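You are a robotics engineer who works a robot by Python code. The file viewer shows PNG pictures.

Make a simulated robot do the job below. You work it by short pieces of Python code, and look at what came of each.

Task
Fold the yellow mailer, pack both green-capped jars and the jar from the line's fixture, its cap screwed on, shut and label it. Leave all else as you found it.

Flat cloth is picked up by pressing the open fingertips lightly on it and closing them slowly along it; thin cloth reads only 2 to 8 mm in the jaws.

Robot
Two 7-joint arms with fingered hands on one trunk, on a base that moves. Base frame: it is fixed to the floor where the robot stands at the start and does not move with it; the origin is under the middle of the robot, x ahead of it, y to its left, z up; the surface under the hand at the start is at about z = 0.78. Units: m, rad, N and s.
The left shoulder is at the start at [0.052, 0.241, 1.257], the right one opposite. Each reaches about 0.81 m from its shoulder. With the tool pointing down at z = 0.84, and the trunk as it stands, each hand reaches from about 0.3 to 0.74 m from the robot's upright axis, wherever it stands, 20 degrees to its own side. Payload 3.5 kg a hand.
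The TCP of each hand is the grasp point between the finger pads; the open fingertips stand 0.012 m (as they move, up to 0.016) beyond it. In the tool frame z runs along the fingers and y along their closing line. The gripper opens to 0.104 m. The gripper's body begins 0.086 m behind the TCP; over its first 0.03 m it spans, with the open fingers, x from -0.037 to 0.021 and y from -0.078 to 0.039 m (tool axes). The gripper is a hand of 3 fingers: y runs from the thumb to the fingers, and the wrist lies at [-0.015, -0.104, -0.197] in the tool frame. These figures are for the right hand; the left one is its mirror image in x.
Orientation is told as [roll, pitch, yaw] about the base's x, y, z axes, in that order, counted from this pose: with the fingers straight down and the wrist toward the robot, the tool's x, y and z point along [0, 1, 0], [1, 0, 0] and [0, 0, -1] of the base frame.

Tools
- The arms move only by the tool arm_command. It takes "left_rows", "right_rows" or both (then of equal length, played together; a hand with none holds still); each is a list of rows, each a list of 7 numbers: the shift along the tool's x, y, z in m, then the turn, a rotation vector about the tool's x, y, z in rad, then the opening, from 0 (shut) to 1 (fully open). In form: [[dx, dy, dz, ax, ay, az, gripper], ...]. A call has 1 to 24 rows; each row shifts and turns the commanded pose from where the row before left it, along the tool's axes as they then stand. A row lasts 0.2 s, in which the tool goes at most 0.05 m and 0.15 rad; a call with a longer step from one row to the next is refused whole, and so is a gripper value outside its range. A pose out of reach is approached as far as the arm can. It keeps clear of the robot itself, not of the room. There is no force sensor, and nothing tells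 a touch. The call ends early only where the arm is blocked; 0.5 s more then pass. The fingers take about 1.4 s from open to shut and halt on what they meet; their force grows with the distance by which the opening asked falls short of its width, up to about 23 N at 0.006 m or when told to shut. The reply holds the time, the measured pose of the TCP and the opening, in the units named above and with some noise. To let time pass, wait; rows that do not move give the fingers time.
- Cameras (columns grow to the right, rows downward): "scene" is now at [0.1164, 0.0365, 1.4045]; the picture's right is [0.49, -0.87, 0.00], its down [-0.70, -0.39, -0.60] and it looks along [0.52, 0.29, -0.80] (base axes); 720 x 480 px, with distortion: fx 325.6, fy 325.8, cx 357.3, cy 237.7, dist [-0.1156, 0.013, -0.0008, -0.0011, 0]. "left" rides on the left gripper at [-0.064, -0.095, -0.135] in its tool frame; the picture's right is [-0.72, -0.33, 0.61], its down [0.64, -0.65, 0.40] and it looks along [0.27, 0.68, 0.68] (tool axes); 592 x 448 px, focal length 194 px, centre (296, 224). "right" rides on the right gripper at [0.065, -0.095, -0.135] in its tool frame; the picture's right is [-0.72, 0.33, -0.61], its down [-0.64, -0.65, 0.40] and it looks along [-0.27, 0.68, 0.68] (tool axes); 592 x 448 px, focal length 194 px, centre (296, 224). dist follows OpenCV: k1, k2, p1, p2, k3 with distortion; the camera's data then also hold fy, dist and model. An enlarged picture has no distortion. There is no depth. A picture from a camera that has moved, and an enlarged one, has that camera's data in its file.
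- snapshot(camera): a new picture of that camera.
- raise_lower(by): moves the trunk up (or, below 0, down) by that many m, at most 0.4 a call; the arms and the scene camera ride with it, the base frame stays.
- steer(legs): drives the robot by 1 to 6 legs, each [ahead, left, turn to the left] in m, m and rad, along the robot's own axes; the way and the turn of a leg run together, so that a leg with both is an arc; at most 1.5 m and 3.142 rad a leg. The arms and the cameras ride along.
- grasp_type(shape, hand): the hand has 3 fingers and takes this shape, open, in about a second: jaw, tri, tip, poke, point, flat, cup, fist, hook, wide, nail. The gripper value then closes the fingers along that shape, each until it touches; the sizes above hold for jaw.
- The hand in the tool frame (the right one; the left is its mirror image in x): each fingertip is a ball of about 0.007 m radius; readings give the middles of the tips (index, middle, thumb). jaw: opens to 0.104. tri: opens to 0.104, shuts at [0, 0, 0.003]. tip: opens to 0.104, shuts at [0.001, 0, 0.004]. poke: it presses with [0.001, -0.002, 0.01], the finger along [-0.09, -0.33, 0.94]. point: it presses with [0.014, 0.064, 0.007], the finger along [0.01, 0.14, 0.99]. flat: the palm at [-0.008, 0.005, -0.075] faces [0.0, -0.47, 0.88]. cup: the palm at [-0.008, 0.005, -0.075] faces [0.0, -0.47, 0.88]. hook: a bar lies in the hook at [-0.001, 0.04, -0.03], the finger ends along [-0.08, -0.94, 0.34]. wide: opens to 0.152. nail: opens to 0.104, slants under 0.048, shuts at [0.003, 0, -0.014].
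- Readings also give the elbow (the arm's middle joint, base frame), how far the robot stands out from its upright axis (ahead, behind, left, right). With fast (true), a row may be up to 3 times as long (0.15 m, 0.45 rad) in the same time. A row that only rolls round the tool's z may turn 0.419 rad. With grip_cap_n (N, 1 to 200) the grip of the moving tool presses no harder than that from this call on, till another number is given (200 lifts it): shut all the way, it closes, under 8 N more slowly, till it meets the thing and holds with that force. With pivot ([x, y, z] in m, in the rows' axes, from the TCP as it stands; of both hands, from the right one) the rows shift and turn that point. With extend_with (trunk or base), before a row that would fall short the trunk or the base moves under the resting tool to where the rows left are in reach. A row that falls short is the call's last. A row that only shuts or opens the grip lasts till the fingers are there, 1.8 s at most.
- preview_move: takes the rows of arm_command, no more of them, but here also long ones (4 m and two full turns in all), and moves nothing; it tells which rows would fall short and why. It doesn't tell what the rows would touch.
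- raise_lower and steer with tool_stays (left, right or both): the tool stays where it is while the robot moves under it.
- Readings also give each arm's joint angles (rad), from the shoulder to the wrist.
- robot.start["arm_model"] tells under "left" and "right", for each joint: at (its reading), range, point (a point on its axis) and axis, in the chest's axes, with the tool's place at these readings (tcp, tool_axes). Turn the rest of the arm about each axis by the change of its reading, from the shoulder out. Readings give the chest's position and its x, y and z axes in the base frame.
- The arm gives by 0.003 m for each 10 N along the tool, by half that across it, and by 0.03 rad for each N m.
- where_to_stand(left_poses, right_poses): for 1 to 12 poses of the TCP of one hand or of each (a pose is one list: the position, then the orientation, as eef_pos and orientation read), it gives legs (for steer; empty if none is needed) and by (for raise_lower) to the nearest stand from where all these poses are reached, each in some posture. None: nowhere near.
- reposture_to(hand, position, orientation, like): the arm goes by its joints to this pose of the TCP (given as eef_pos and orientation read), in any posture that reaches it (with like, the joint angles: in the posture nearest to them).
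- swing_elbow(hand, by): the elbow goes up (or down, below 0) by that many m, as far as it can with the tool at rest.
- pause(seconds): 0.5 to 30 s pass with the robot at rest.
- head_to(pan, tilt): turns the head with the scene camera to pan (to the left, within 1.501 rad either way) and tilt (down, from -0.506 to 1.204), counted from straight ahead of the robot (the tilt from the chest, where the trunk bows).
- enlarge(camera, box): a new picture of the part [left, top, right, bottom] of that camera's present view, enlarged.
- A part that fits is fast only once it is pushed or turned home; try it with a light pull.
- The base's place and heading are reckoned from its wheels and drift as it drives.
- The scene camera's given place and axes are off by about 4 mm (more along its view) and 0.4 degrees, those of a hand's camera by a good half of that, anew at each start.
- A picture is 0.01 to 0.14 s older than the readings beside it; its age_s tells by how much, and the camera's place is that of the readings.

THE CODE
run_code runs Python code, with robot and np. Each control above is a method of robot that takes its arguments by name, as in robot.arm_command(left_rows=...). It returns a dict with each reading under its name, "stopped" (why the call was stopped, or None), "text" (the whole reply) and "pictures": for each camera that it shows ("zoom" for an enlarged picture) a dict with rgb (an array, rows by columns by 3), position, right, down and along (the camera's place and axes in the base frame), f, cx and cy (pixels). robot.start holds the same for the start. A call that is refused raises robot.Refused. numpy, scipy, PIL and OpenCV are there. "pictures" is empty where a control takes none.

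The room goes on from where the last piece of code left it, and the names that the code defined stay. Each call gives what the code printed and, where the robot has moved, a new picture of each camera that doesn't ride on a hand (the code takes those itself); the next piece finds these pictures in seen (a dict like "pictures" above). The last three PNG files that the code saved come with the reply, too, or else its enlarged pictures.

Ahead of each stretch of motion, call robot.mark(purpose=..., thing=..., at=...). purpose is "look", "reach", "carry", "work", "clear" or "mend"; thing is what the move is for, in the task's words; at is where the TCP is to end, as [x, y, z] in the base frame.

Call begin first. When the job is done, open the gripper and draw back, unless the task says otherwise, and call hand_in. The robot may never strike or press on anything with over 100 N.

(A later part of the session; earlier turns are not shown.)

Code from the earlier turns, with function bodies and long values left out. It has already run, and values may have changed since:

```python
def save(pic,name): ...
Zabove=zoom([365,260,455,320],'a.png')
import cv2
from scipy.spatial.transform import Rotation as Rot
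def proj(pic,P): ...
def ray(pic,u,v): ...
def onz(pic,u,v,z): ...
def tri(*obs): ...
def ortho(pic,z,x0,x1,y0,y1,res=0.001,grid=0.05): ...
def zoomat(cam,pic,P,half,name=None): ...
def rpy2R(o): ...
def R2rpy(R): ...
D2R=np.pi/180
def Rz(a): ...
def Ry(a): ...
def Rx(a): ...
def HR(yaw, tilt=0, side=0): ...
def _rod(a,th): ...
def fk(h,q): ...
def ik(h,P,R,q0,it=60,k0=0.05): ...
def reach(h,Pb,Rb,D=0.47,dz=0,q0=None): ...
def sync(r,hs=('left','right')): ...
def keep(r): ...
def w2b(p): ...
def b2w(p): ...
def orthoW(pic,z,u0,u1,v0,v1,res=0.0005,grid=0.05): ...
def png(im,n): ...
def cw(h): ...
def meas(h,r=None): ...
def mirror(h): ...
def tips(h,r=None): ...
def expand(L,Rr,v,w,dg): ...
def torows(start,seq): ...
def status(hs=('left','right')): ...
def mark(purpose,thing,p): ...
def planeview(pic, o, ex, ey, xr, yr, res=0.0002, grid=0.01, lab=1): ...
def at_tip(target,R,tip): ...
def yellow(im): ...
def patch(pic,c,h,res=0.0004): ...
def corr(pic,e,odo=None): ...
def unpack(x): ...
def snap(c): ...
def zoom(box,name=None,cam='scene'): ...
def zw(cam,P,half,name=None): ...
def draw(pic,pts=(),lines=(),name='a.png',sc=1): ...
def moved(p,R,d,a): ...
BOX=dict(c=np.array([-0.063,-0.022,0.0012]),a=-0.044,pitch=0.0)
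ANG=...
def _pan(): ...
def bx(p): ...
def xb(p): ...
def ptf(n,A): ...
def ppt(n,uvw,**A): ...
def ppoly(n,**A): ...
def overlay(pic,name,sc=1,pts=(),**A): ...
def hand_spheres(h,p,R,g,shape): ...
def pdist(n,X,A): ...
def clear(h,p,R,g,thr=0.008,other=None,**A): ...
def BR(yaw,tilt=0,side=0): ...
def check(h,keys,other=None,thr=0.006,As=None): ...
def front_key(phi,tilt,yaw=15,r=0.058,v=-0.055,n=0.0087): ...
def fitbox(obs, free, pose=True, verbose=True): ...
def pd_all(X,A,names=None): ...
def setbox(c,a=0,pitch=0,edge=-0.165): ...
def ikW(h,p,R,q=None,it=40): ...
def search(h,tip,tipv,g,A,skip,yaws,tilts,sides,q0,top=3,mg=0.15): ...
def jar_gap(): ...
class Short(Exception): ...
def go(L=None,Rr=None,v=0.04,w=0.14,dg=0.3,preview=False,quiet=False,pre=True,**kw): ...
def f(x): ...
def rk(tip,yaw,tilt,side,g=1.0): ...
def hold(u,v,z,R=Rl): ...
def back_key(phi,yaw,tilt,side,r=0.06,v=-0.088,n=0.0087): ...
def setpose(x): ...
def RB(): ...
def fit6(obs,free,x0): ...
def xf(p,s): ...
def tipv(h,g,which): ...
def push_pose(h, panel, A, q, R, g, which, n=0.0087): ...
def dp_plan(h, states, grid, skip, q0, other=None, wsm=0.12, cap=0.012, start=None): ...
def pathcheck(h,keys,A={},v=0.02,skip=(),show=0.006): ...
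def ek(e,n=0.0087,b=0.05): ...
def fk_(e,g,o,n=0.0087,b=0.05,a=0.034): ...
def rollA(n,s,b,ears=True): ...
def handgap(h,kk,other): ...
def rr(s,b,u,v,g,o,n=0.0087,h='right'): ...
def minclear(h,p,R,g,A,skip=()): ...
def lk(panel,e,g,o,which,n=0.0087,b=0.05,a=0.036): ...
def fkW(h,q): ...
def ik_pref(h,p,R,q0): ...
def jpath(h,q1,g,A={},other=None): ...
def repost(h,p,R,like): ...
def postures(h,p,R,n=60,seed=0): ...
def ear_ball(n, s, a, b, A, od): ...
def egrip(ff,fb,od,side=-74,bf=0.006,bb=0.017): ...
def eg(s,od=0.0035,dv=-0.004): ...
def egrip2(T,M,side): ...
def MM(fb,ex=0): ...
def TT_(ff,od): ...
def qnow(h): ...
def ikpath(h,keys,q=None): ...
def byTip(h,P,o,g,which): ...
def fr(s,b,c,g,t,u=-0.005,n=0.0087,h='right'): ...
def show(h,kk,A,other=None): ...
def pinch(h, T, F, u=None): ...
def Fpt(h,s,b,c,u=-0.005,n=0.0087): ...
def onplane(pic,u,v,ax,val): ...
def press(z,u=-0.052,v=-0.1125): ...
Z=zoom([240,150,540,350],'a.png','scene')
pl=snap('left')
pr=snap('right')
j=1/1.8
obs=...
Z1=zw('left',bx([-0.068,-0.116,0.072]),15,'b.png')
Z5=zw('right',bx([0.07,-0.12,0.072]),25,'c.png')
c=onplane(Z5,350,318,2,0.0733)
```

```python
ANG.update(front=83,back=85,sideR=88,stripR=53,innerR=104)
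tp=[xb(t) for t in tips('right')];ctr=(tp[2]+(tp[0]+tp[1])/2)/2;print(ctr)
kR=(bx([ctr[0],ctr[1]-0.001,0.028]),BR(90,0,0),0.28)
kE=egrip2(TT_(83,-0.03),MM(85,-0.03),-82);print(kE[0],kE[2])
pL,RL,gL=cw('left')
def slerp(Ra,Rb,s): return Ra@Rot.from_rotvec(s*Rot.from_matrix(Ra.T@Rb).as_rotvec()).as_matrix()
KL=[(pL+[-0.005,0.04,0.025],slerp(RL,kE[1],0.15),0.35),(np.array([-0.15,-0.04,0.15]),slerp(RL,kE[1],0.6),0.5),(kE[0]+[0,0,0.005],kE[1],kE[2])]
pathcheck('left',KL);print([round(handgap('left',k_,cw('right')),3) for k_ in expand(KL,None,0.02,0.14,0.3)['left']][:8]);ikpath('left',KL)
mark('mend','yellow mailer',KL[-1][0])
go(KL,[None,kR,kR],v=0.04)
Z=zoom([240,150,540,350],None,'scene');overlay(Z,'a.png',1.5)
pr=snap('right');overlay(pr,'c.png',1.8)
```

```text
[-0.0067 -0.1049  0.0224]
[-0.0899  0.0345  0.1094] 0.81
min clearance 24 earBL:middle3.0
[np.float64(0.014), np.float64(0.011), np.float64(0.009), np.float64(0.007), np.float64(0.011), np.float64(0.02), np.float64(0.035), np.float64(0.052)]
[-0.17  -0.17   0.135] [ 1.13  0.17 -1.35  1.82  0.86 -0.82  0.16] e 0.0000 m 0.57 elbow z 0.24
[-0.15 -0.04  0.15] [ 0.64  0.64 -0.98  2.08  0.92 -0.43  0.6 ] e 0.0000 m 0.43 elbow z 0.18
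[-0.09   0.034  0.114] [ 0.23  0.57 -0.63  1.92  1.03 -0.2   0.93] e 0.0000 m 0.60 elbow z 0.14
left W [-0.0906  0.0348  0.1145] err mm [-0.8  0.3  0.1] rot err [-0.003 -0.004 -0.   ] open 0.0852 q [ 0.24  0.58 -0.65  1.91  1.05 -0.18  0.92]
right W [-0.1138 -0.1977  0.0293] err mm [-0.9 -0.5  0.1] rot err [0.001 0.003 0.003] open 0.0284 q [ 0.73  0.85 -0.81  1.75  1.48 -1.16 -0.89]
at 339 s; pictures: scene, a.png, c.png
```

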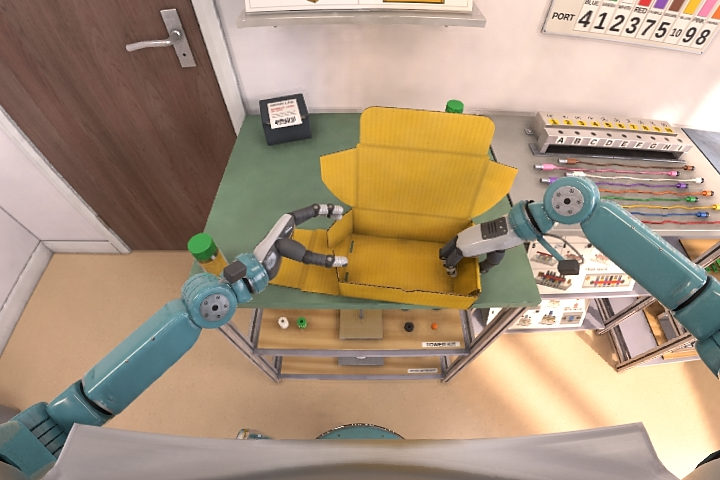

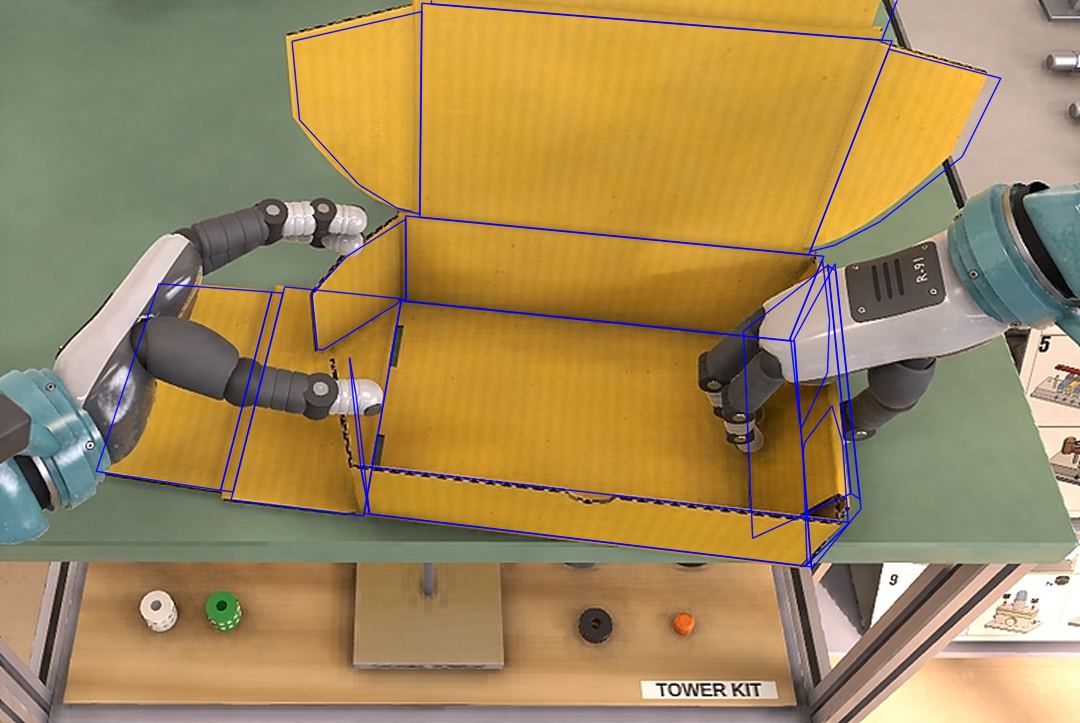

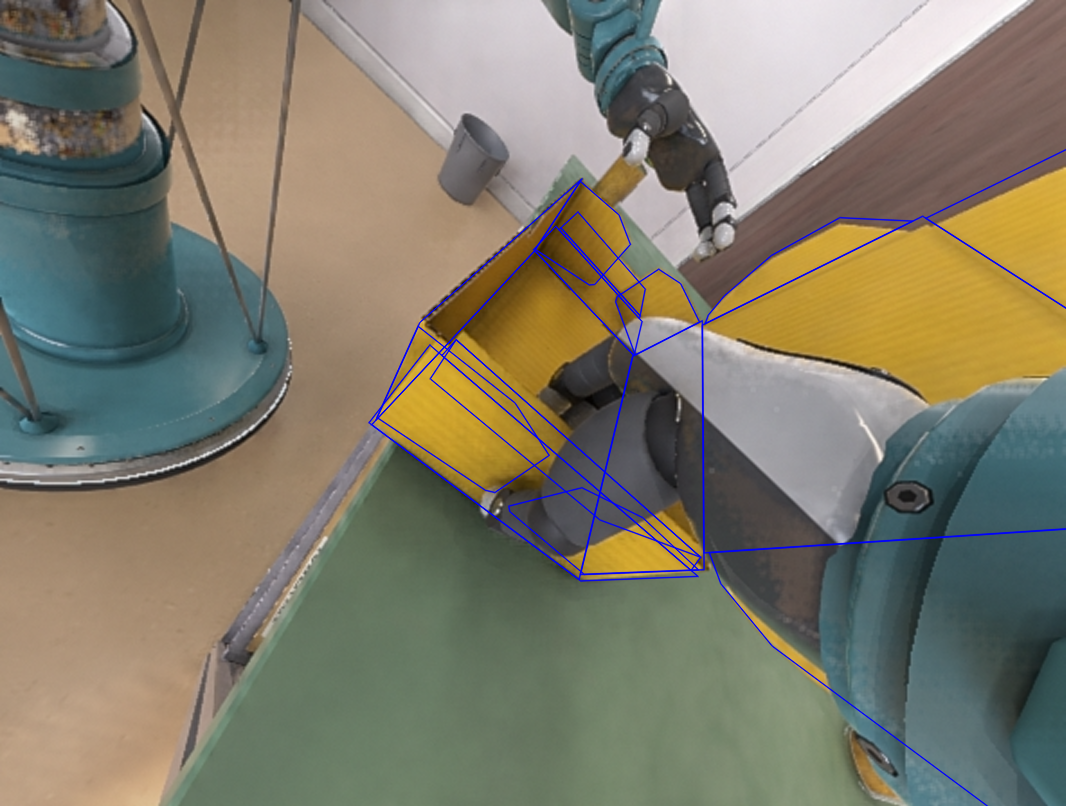

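```python
k=1/1.5
obs=[(Z,363*k,515*k,'base',(-0.0715,0.118)),(Z,809*k,567*k,'base',(-0.0715,-0.118)),(Z,353*k,467*k,'front',(-0.144,0.115)),(Z,843*k,521*k,'front',(-0.144,-0.115)),(Z,401*k,326*k,'base',(0.0525,0.1118)),(Z,395*k,366*k,'base',(0.0225,0.1118)),(Z,381*k,436*k,'base',(-0.0225,0.1118)),(Z,403*k,213*k,'back',(0.1445,0.115)),(Z,313*k,293*k,'earBL',(0.127,0.182)),(Z,333*k,360*k,'earFL',(-0.127,0.182))]
fitbox(obs,['front','back','earBL','earFL'])
def eg(ff,fb,oT,oM):
    T=ppt('earFL',[-(0.141+0.0078),0.115+0.026,0],front=ff)-[0,0,oT];M=ppt('earBL',[0.141+0.0078,0.115+0.032,0],back=fb)-[0,0,oM]
    return egrip2(T,M,-82)
E0=eg(ANG['front'],ANG['back'],-0.008,-0.008);E1=eg(ANG['front'],ANG['back'],0.004,0.003);E2=eg(98,96,0.005,0.0035)
for E,A in((E0,{}),(E1,{}),(E2,dict(front=90,back=90))): show('left',E,A)
mark('mend','yellow mailer',E2[0])
go([E0,E1,E2],None,v=[0.015,0.006,0.004],dg=0.05)
Z=zoom([240,150,540,350],None,'scene');overlay(Z,'a.png',1.5,front=90,back=90)
pr=snap('right');overlay(pr,'c.png',1.8,front=90,back=90)
```

```text
c [-0.0922 -0.0902  0.0012] a -7.3 deg {'front': np.float64(82.8), 'back': np.float64(82.6), 'earBL': np.float64(52.0), 'earFL': np.float64(70.2)} res mm [2.3 1.5 0.9 0.5 0.9 1.6 1.6 1.2 0.2 0.1]
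[-0.077  0.027  0.093] g 0.97 [array([-0.058,  0.114,  0.086]), array([0.057, 0.118, 0.094])] ['earFL:thumb2.8 6', 'earBL:middle2.2 5', 'jarL:palm3.0 13']
[-0.077  0.027  0.081] g 0.97 [array([-0.058,  0.114,  0.074]), array([0.057, 0.118, 0.083])] ['earFL:thumb2.5 -5', 'earBL:middle2.2 -6', 'jarL:palm3.0 13']
[-0.077  0.027  0.074] g 0.54 [array([-0.035,  0.114,  0.067]), array([0.035, 0.117, 0.076])] ['earFL:thumb2.5 -8', 'earBL:middle1.8 -6', 'jarL:palm3.0 18']
left W [-0.0761  0.0279  0.0799] err mm [1.3 0.6 5.7] rot err [-0.011 -0.003 -0.003] open 0.0544 q [ 0.89  0.72 -1.55  1.56  0.98  0.49  1.28]
at 343 s; pictures: scene, a.png, c.png
```

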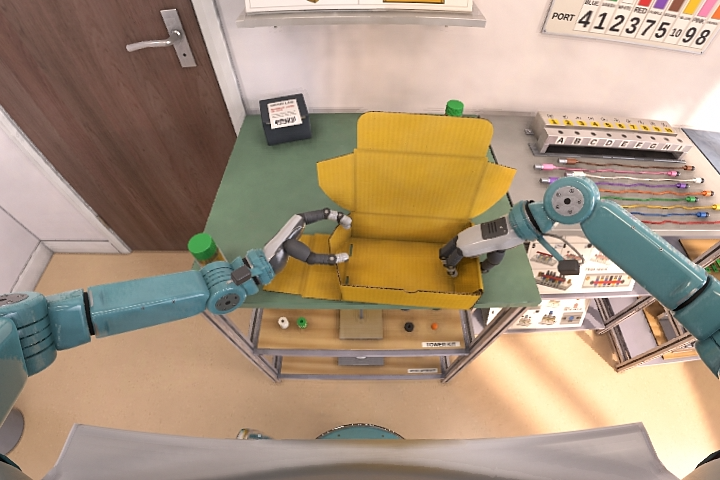

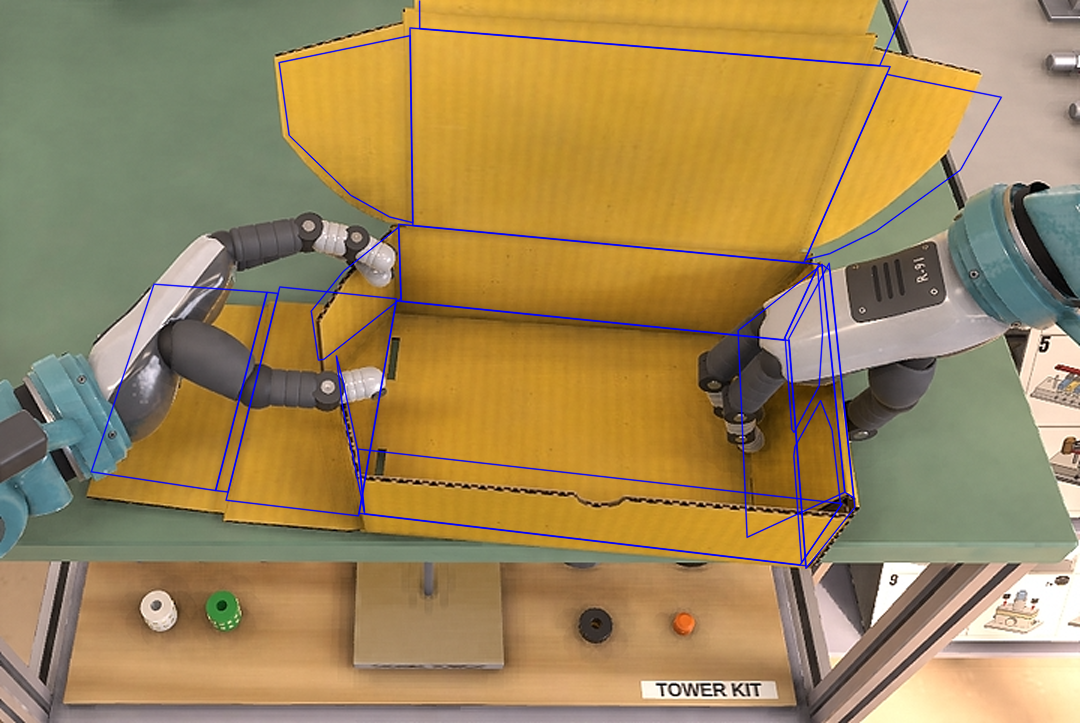

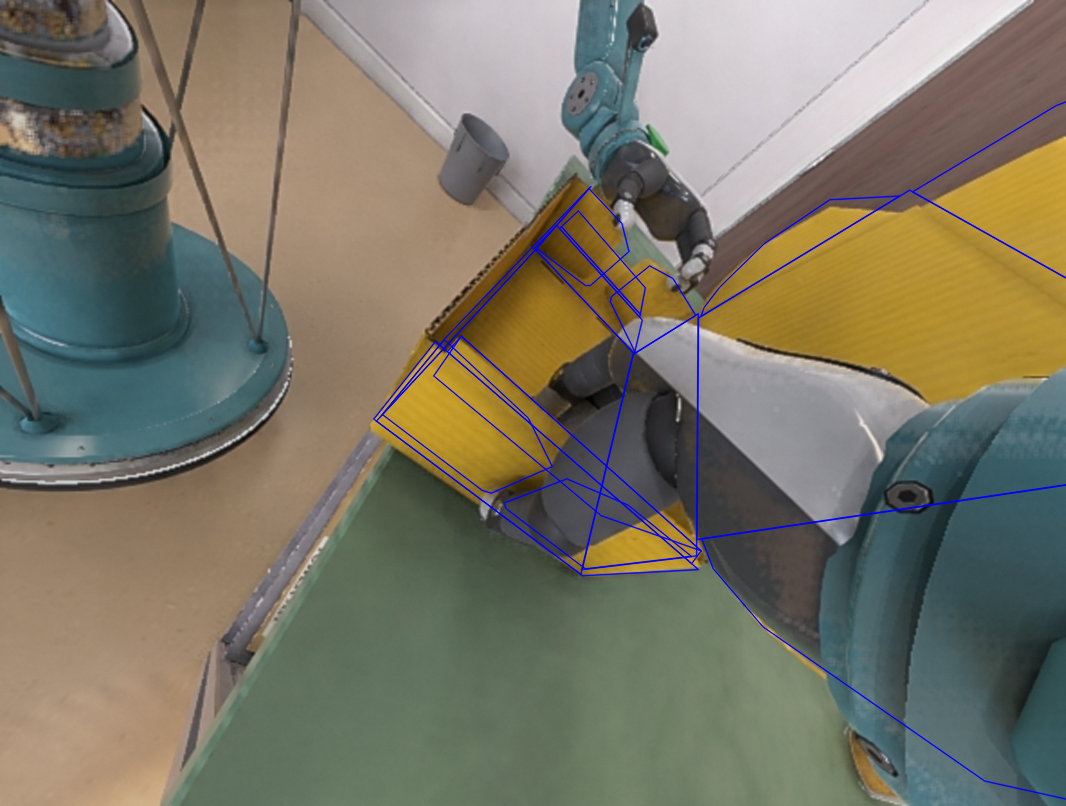

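```python
obs=[(Z,361*k,532*k,'base',(-0.0715,0.118)),(Z,809*k,567*k,'base',(-0.0715,-0.118)),(Z,362*k,478*k,'front',(-0.144,0.115)),(Z,851*k,513*k,'front',(-0.144,-0.115)),(Z,395*k,338*k,'base',(0.0525,0.1118)),(Z,390*k,379*k,'base',(0.0225,0.1118)),(Z,381*k,450*k,'base',(-0.0225,0.1118)),(Z,395*k,228*k,'back',(0.1445,0.115)),(Z,317*k,315*k,'earBL',(0.127,0.182)),(Z,88*k,497*k,'innerL',(-0.0655,0.269)),(Z,404*k,22*k,'lid',(0.2835,0.107)),(Z,876*k,50*k,'lid',(0.2835,-0.107))]
fitbox(obs,['front','back','earBL','lid'])
print([np.round(xb(t),4) for t in tips('left')]);print([np.round(xb(t),4) for t in tips('right')])
Zr=zw('right',bx([0,0.13,0.06]),55,'c.png')
Zs=zw('scene',bx([0,0.13,0.05]),55,'b.png')
overlay(Z,'a.png',1.5)
```

```text
c [-0.0969 -0.0893  0.0012] a -5.1 deg {'front': np.float64(85.9), 'back': np.float64(83.0), 'earBL': np.float64(57.9), 'lid': np.float64(4.9)} res mm [1.2 1.  1.7 1.2 1.  1.7 0.9 2.2 0.8 0.3 0.5 1. ]
[array([0.0439, 0.115 , 0.0903]), array([0.0459, 0.1166, 0.0728]), array([-0.0245,  0.1139,  0.0754])]
[array([-0.0136, -0.0879,  0.0247]), array([ 0.0043, -0.0895,  0.0252]), array([-0.0083, -0.1275,  0.0271])]
at 343 s; pictures: c.png, b.png, a.png
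```

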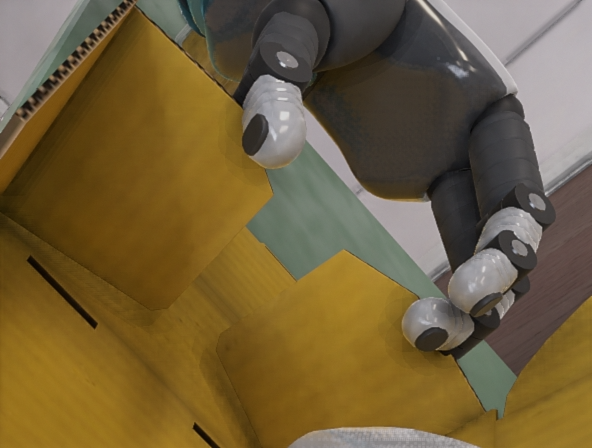

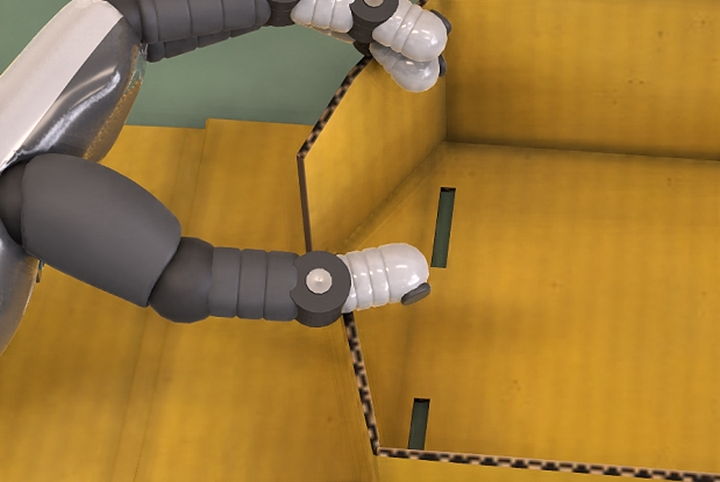

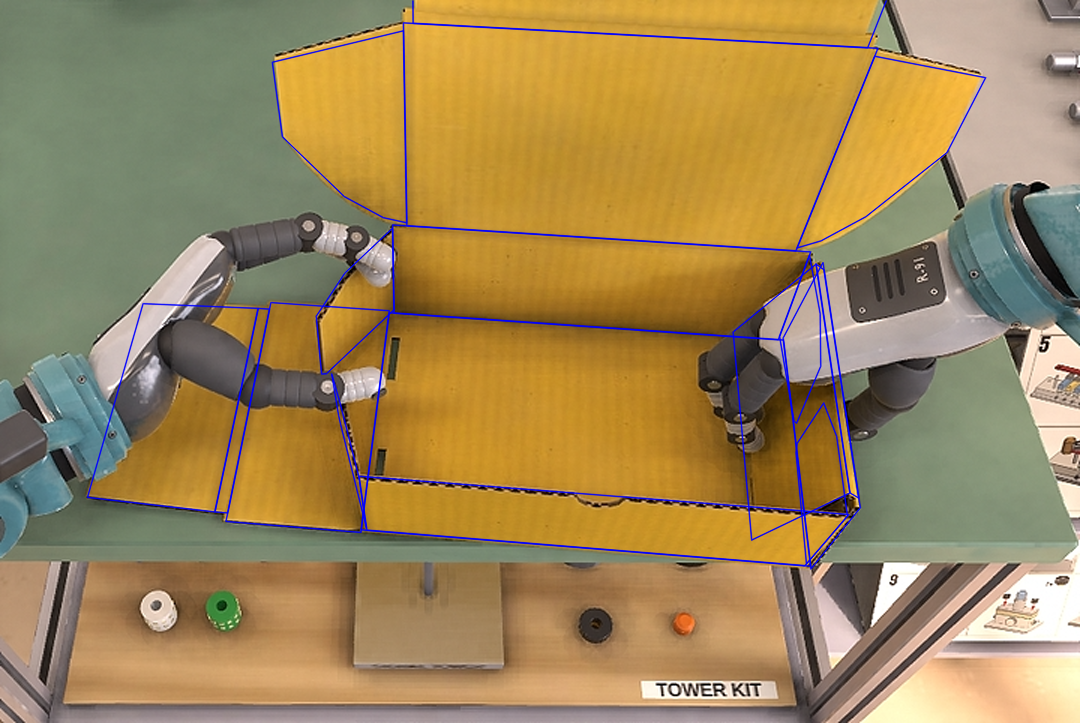

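```python
for nm,a,b_ in [('FL root top',(135,6),(376,452)),('BL tip top',(222,335),(301,155)),('BL chamfer',(345,251),(352,75)),('slotF far',(96,325),(422,399)),('slotB near',(196,425),(440,266))]:
    X,res=tri((Zr,*a),(Zs,*b_));print(nm,np.round(xb(b2w(X)),4),res)
obs2=obs+[(Zr,135,6,'front',(-0.144,0.115)),(Zr,272,193,'earFL',(-0.127,0.182)),(Zr,345,251,'earBL',(0.140,0.157)),(Zr,222,335,'earBL',(0.127,0.182)),(Zr,498,414,'back',(0.1445,0.115)),(Zs,301,155,'earBL',(0.127,0.182)),(Zs,376,452,'front',(-0.144,0.115)),(Zs,446,142,'base',(0.0703,0.115))]
fitbox(obs2,['front','back','earBL','earFL','lid'])
overlay(Zr,'c.png',1.5);overlay(Zs,'b.png',1.3)
```

```text
FL root top [-0.0754  0.1158  0.0697] [0.0004, 0.0004]
BL tip top [0.0301 0.1544 0.0191] [0.0157, 0.0157]
BL chamfer [0.0274 0.1362 0.0706] [0.0121, 0.0121]
slotF far [-0.0222  0.1121  0.0003] [0.0, 0.0]
slotB near [0.0243 0.1115 0.0008] [0.0003, 0.0003]
c [-0.0967 -0.0894  0.0012] a -5.1 deg {'front': np.float64(86.0), 'back': np.float64(84.9), 'earBL': np.float64(58.8), 'earFL': np.float64(73.8), 'lid': np.float64(2.3)} res mm [ 1.4  1.   1.8  1.1  1.   1.5  1.1  1.5  3.5  0.2  0.4  1.2  2.5  0.5 25.5 45.2  3.2  0.7  0.9  0.8]
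at 343 s; pictures: c.png, b.png
```

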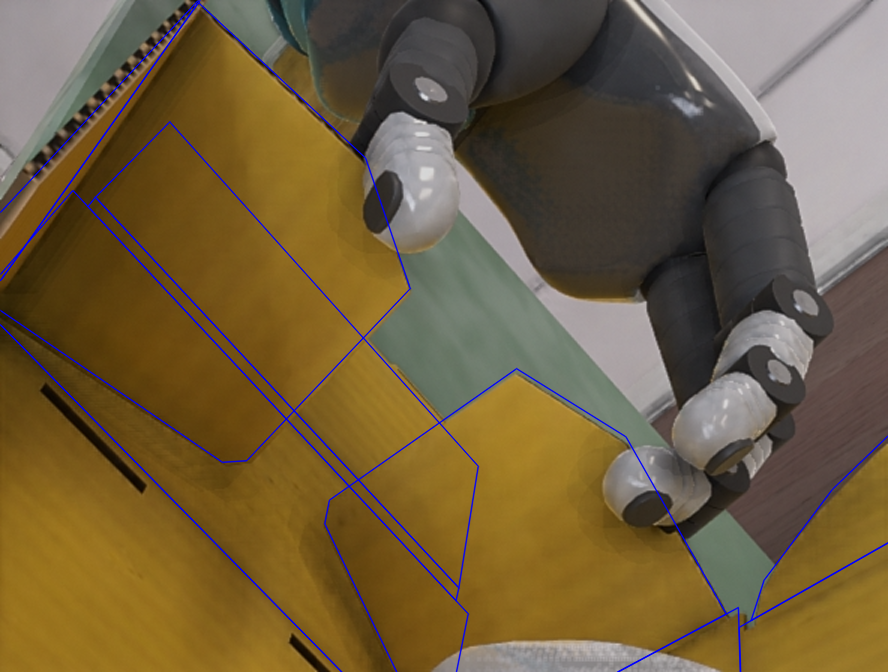

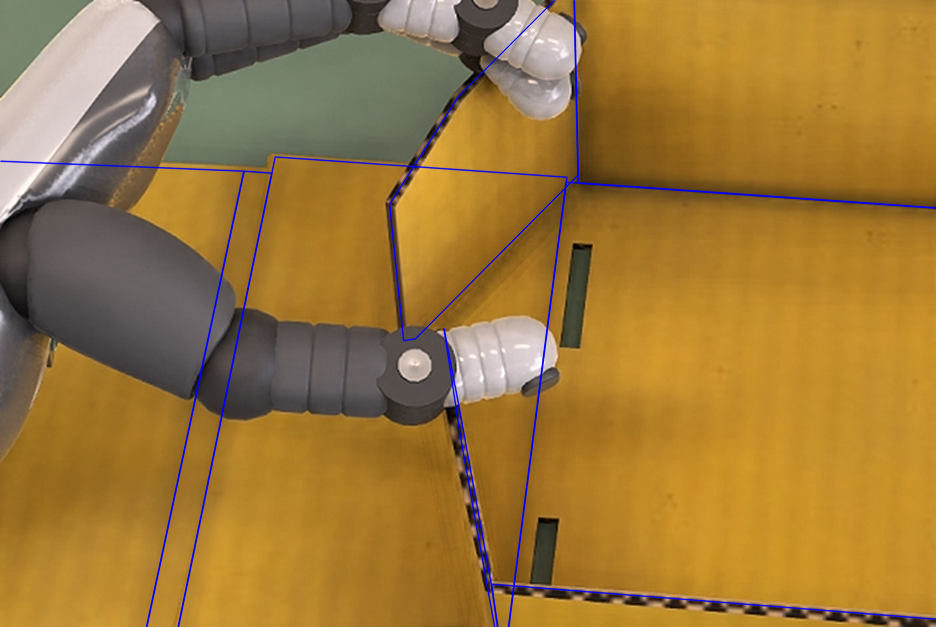

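```python
kk,t=pinch('right',(0,-0.1275,0.030),Fpt('right',90.5,132,0.247));print(t,kk[0],kk[2],cw('right')[0])
mark('mend','yellow mailer',kk[0])
r=go(None,[kk],v=0.006,dg=0.06)
status(['left'])
Zr=zw('right',bx([0,0.13,0.06]),55,None);overlay(Zr,'c.png',1.5)
Z=zoom([240,150,540,350],None,'scene');overlay(Z,'a.png',1.5)
```

```text
19.92281619338785 [-0.1129 -0.1874  0.0437] 0.4525379689043009 [-0.1129 -0.1972  0.0292]
right W [-0.1123 -0.1875  0.0442] err mm [ 0.7 -0.1  0.5] rot err [-0.003  0.001 -0.006] open 0.0505 q [ 0.58  0.85 -0.64  1.63  1.86 -1.1  -1.28]
left W [-0.0784  0.029   0.0773] err mm [-1.   1.7  3.1] rot err [-0.008 -0.008 -0.004] open 0.0476 q [ 0.88  0.72 -1.55  1.56  0.97  0.49  1.27]
at 344 s; pictures: scene, c.png, a.png
```

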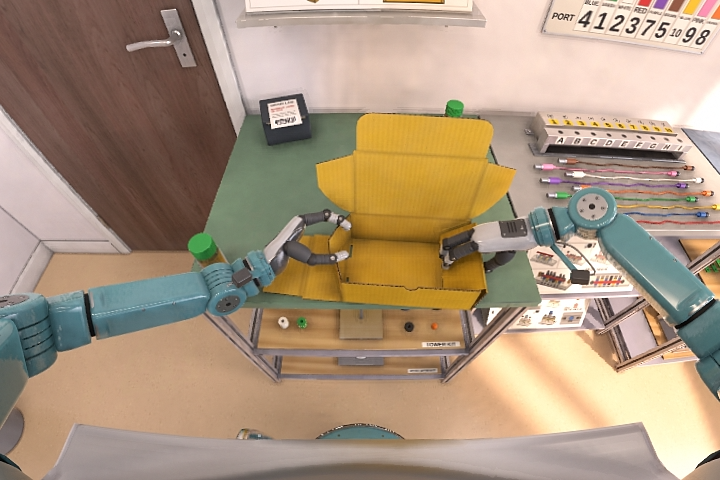

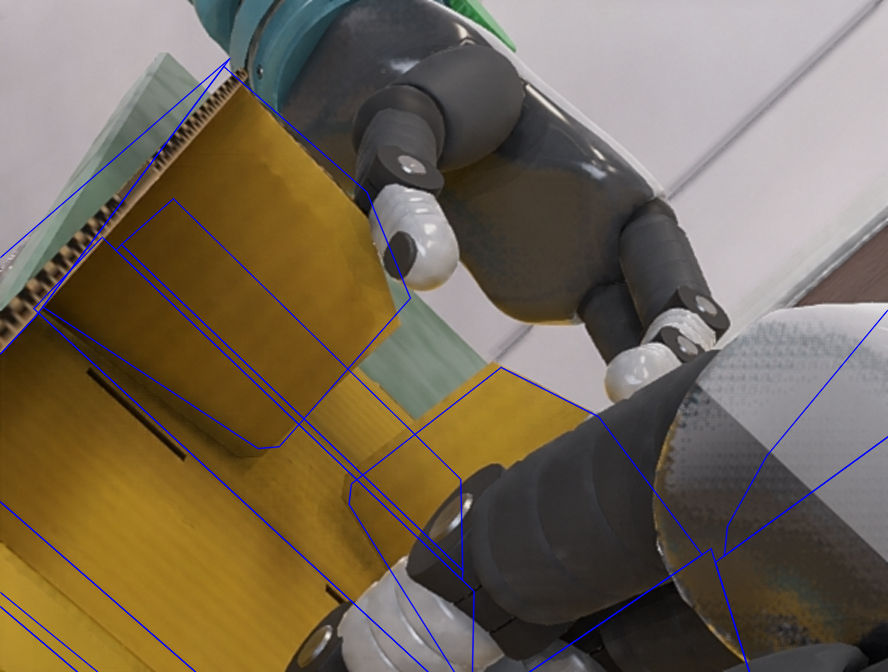

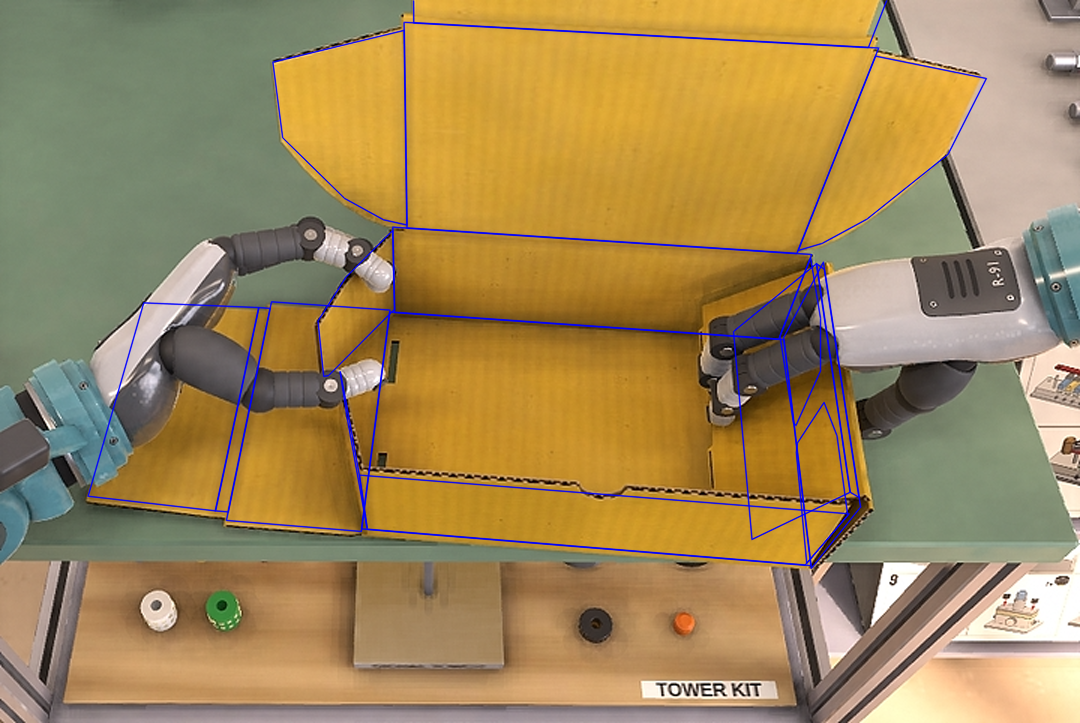

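```python
def ept(kk):
    p,R,g=kk;y=0.0065+0.0515*g;return p+R@np.array([0,-y-0.004*(1-g),-0.008]),p+R@np.array([0.011,y+0.010*(1-g),-0.012])
T,M=ept(cw('left'));print(xb(T),xb(M));print([np.round(xb(t),4) for t in tips('left')])
a_old=BOX['a'];BOX['a']=-7.3*D2R
E3=egrip2(T+[0.001,0,0],M+[-0.009,0,-0.003],-82);BOX['a']=a_old
print(E3[0]-cw('left')[0],E3[2],Rot.from_matrix(cw('left')[1].T@E3[1]).as_rotvec())
mark('mend','yellow mailer',E3[0])
go([E3],None,v=0.003,dg=0.04)
print([np.round(xb(t),4) for t in tips('left')])
ANG['front']=90
Zr=zw('right',bx([0,0.13,0.06]),55,None);overlay(Zr,'c.png',1.5)
Z=zoom([240,150,540,350],None,'scene');overlay(Z,'a.png',1.5)
```

```text
[-0.027   0.1248  0.0681] [0.0481 0.1327 0.0707]
[array([0.0353, 0.1163, 0.0866]), array([0.0421, 0.1187, 0.0726]), array([-0.0199,  0.1165,  0.0721])]
[-0.0043  0.     -0.0015] 0.42 [ 0.012   0.0003 -0.0178]
left W [-0.0801  0.028   0.0774] err mm [1.7 0.7 4.7] rot err [-0.009 -0.019 -0.002] open 0.0382 q [ 0.88  0.73 -1.55  1.57  0.97  0.48  1.27]
[array([0.0318, 0.1141, 0.0856]), array([0.035 , 0.1167, 0.0721]), array([-0.0153,  0.1152,  0.0758])]
at 346 s; pictures: scene, c.png, a.png
```

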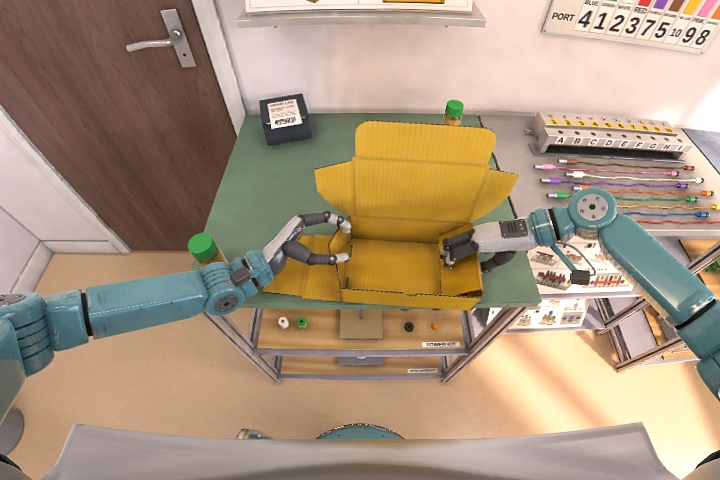

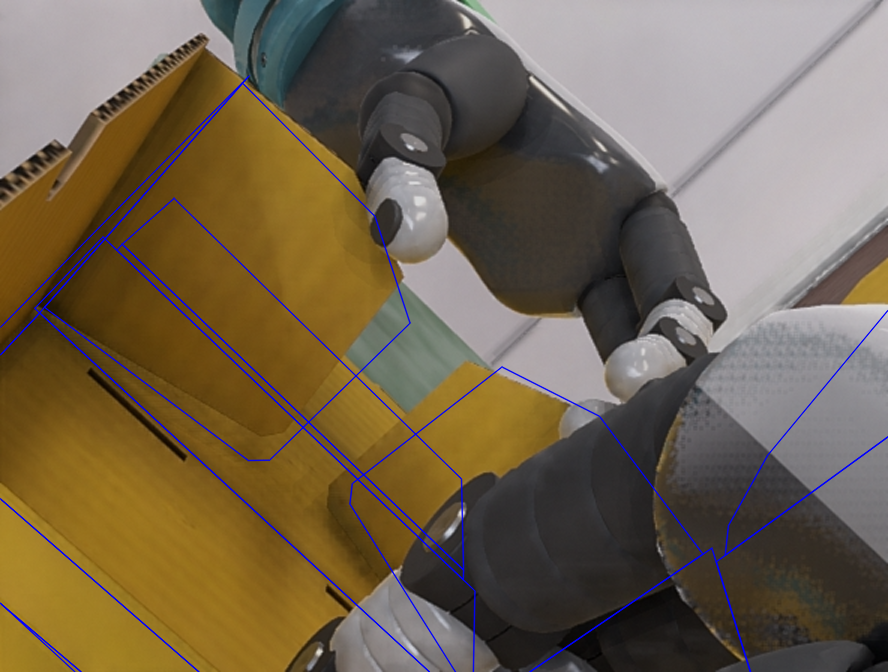

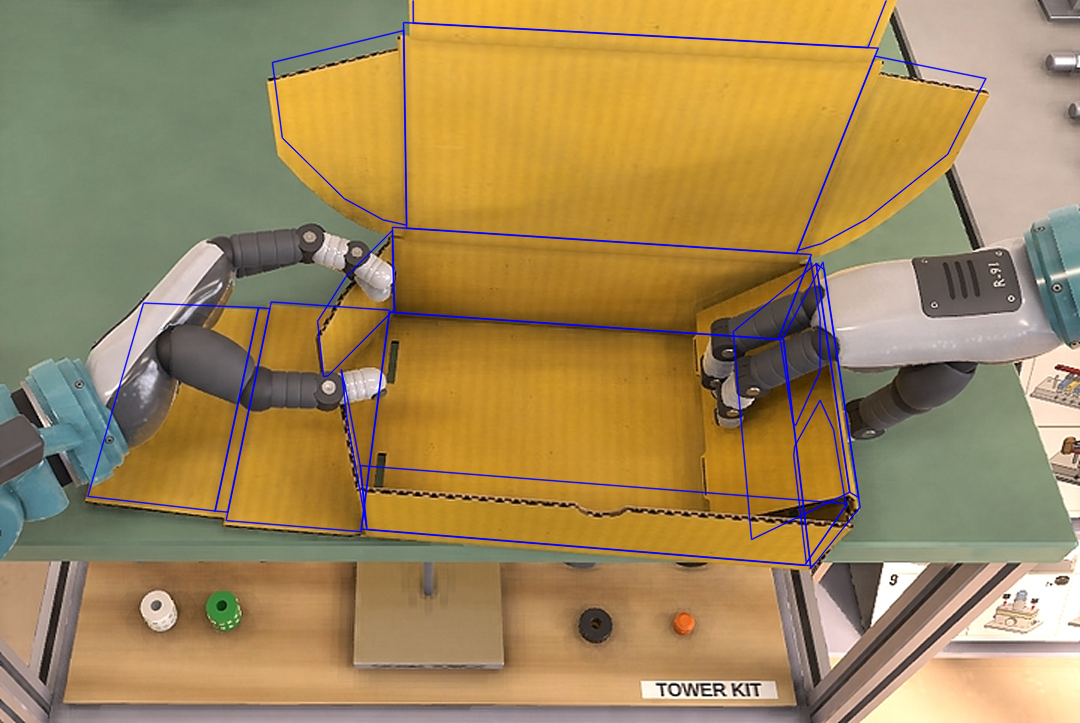

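```python
T,M=ept(cw('left'));ANG.update(front=82,back=89.5,earFL=73)
def Tf(ff,od,b=0.018): return ppt('earFL',[-(0.141+0.0078),0.115+b,0],front=ff)+[0,0.002,-od]
def eg2(T,M):
    a=BOX['a'];BOX['a']=-7.3*D2R;e=egrip2(T,M,-82);BOX['a']=a;return e
KK=[eg2(T+[-0.003,0,0.017],M),eg2(Tf(82,-0.006),M),eg2(Tf(82,0.005),M),eg2(Tf(99,0.006),M)]
for E in KK: print(np.round(E[0],4),E[2],np.round(xb(ept(E)[0]),4))
mark('mend','yellow mailer',KK[-1][0])
go(KK,None,v=[0.005,0.005,0.004,0.003],w=0.06,dg=0.06)
print([np.round(xb(t),4) for t in tips('left')])
ANG['front']=90
Zr=zw('right',bx([0,0.13,0.06]),55,None);overlay(Zr,'c.png',1.5)
Z=zoom([240,150,540,350],None,'scene');overlay(Z,'a.png',1.5)
```

```text
[-0.0821  0.0273  0.0818] 0.48 [-0.029   0.1246  0.0852]
[-0.0991  0.0276  0.0815] 0.885 [-0.0655  0.1222  0.085 ]
[-0.0995  0.0277  0.076 ] 0.87 [-0.0653  0.1223  0.0739]
[-0.0891  0.0267  0.0726] 0.61 [-0.0424  0.1223  0.0677]
left W [-0.0882  0.0279  0.078 ] err mm [0.9 1.3 5.4] rot err [-0.01  -0.011 -0.001] open 0.0538 q [ 0.84  0.75 -1.51  1.63  1.06  0.44  1.19]
[array([0.0356, 0.1149, 0.0874]), array([0.0373, 0.117 , 0.0725]), array([-0.0329,  0.1123,  0.0786])]
at 351 s; pictures: scene, c.png, a.png
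```

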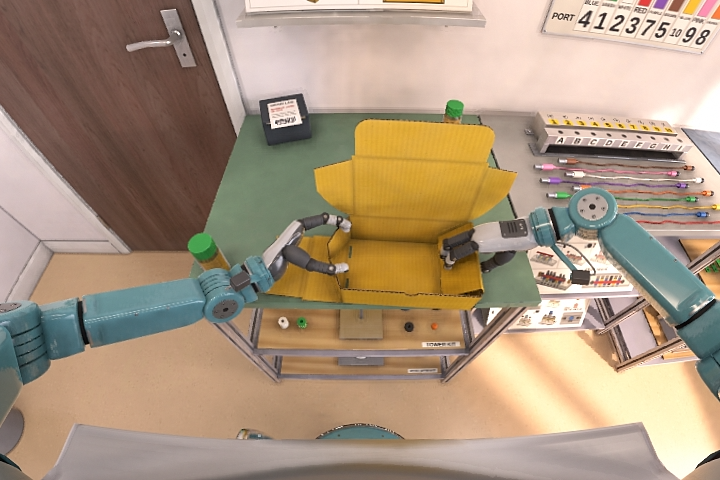

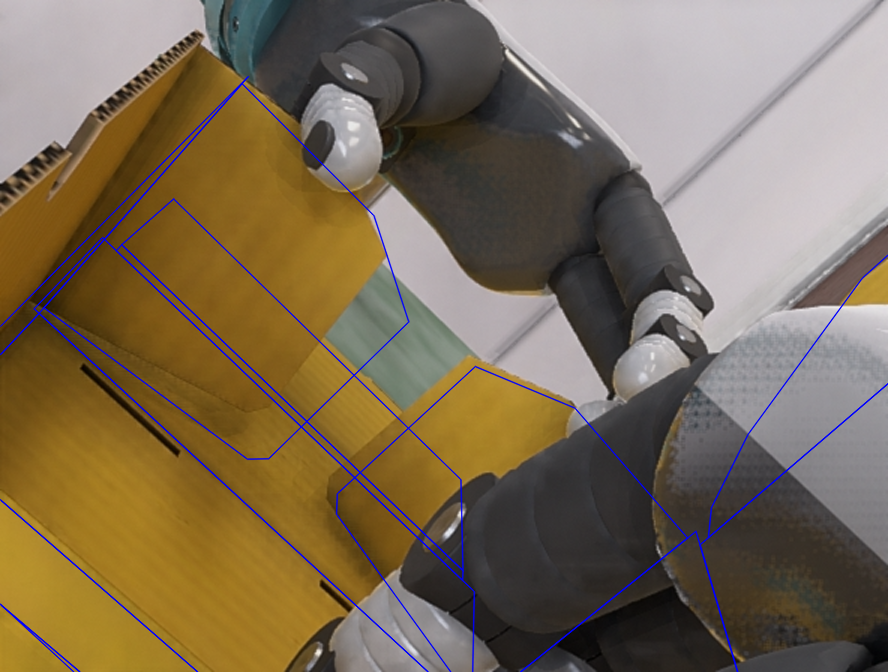

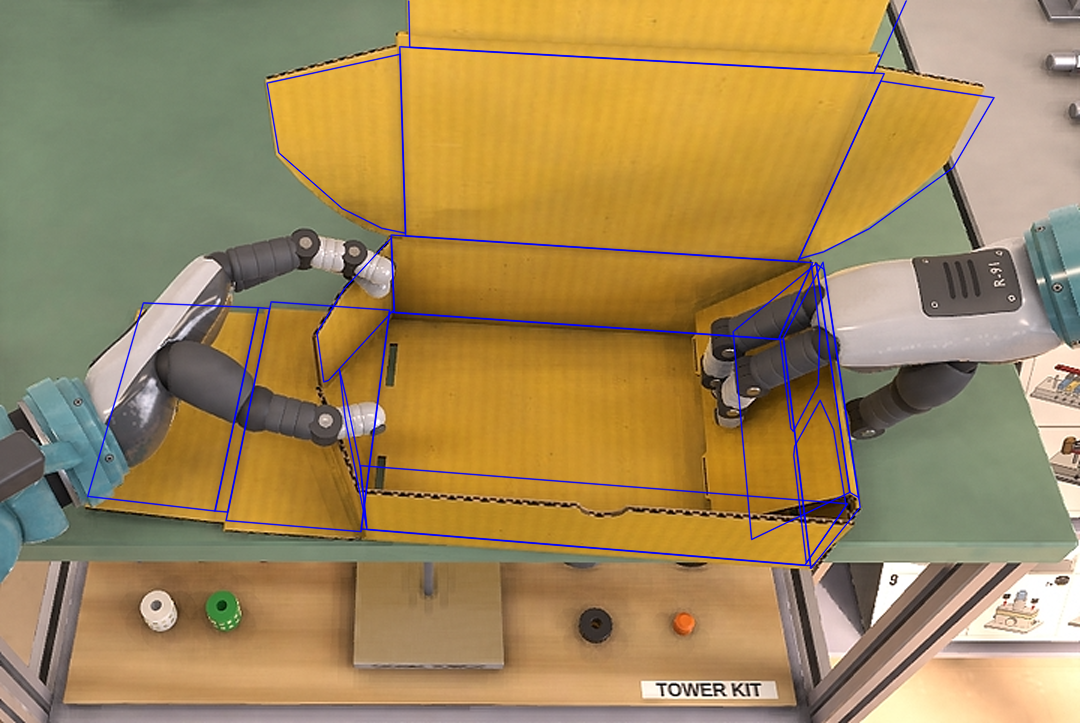

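```python
pR,RR_,gR=cw('right')
kk=(pR+RB()@[0,-0.005,0.001],RR_,gR+0.04)
mark('mend','yellow mailer',kk[0])
r=go(None,[kk],v=0.003,dg=0.06)
status(['left'])
Z=zoom([240,150,540,350],None,'scene');overlay(Z,'a.png',1.5)
Zr=zw('right',bx([-0.07,-0.115,0.07]),50,'c.png')
```

```text
right W [-0.1132 -0.1922  0.0446] err mm [ 0.1  0.1 -0.1] rot err [-0.003 -0.001 -0.004] open 0.0506 q [ 0.57  0.86 -0.63  1.63  1.87 -1.1  -1.29]
left W [-0.0889  0.0282  0.0773] err mm [0.2 1.5 4.7] rot err [-0.008 -0.012 -0.   ] open 0.0489 q [ 0.84  0.75 -1.51  1.63  1.06  0.44  1.18]
at 352 s; pictures: scene, a.png, c.png
```

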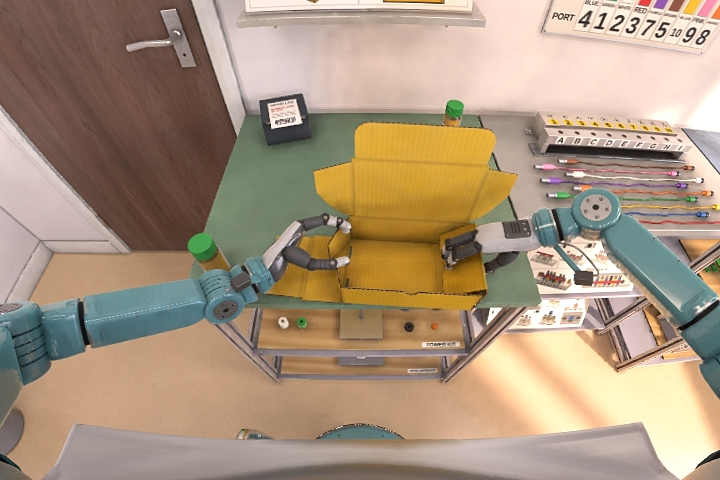

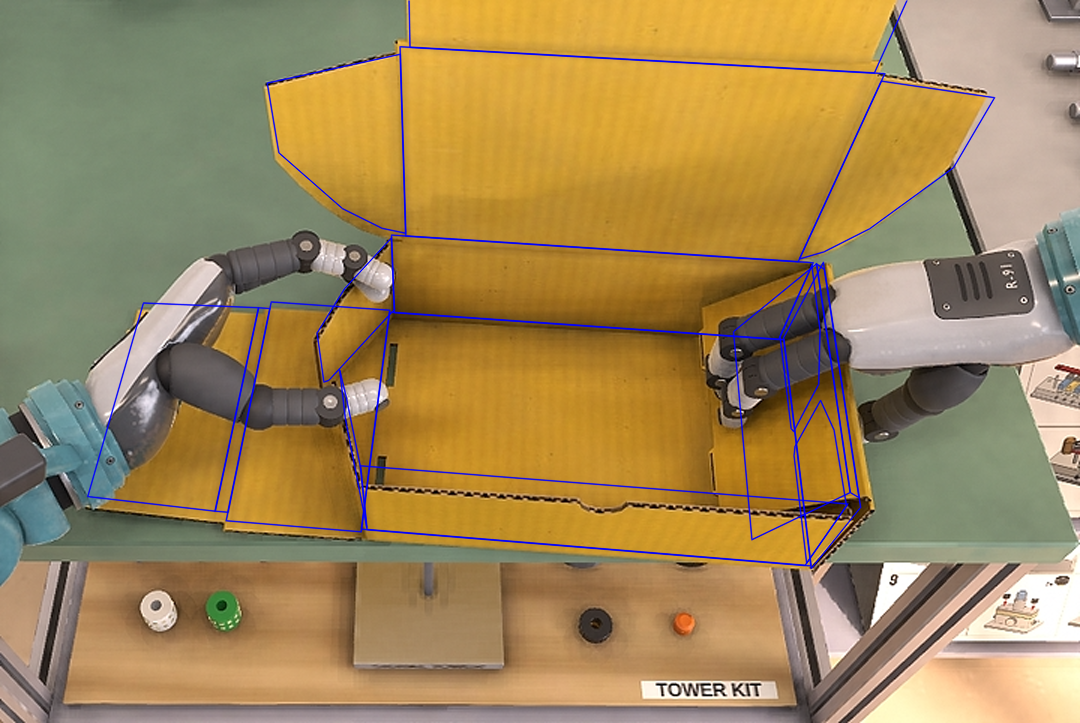

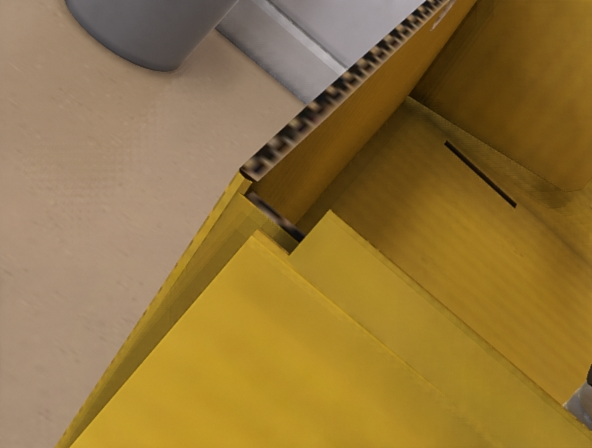

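```python
obs=[(Z,361*k,540*k,'base',(-0.0715,0.118)),(Z,812*k,569*k,'base',(-0.0715,-0.118)),(Z,365*k,488*k,'front',(-0.144,0.115)),(Z,852*k,518*k,'front',(-0.144,-0.115)),(Z,394*k,344*k,'base',(0.0525,0.1118)),(Z,390*k,386*k,'base',(0.0225,0.1118)),(Z,382*k,457*k,'base',(-0.0225,0.1118)),(Z,390*k,238*k,'back',(0.1445,0.115)),(Z,224*k,531*k,'sideL',(-0.073,0.191)),(Z,872*k,505*k,'sideR',(-0.073,-0.191))]
fitbox(obs,['front','back','sideR'])
uu=xb(cw('right')[0])[0];print(uu)
K3=[pinch('right',(0,tv,tz),Fpt('right',89.5,b,c,u=uu+0.002))[0] for b,c,tv,tz in[(150,.246,-0.1295,0.028),(165,.245,-0.1285,0.027)]]
kf=(bx([uu,-0.1150,0.030]),BR(90,4,0),0.10);kf2=(bx([uu,-0.1155,0.029]),BR(90,1,0),0.0)
mark('work','yellow mailer',kf2[0])
r=go(None,K3+[kf,kf2,kf2],v=0.006,dg=0.06)
print([np.round(xb(t),4) for t in tips('right')])
ANG.update(sideR=90,stripR=62,innerR=118)
Z=zoom([240,150,540,350],None,'scene');overlay(Z,'a.png',1.5)
Zr=zw('right',bx([-0.07,-0.115,0.07]),50,'c.png')
Zl=zw('left',bx([0.0375,-0.11,0.005]),22,'b.png')
```

```text
c [-0.0992 -0.089   0.0012] a -4.1 deg {'front': np.float64(84.8), 'back': np.float64(87.5), 'sideR': np.float64(84.8)} res mm [1.6 1.2 2.4 0.1 0.5 1.  0.4 0.9 1.1 1.9]
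-0.0067715808325989595
right W [-0.1143 -0.2064  0.0307] err mm [-0.1 -2.6  0.5] rot err [-0.001 -0.003 -0.005] open 0.0132 q [ 0.73  0.86 -0.79  1.73  1.52 -1.18 -0.98]
[array([-0.0121, -0.1086,  0.0272]), array([ 0.0042, -0.1069,  0.0271]), array([-0.007 , -0.1264,  0.0288])]
at 355 s; pictures: scene, a.png, c.png, b.png
```

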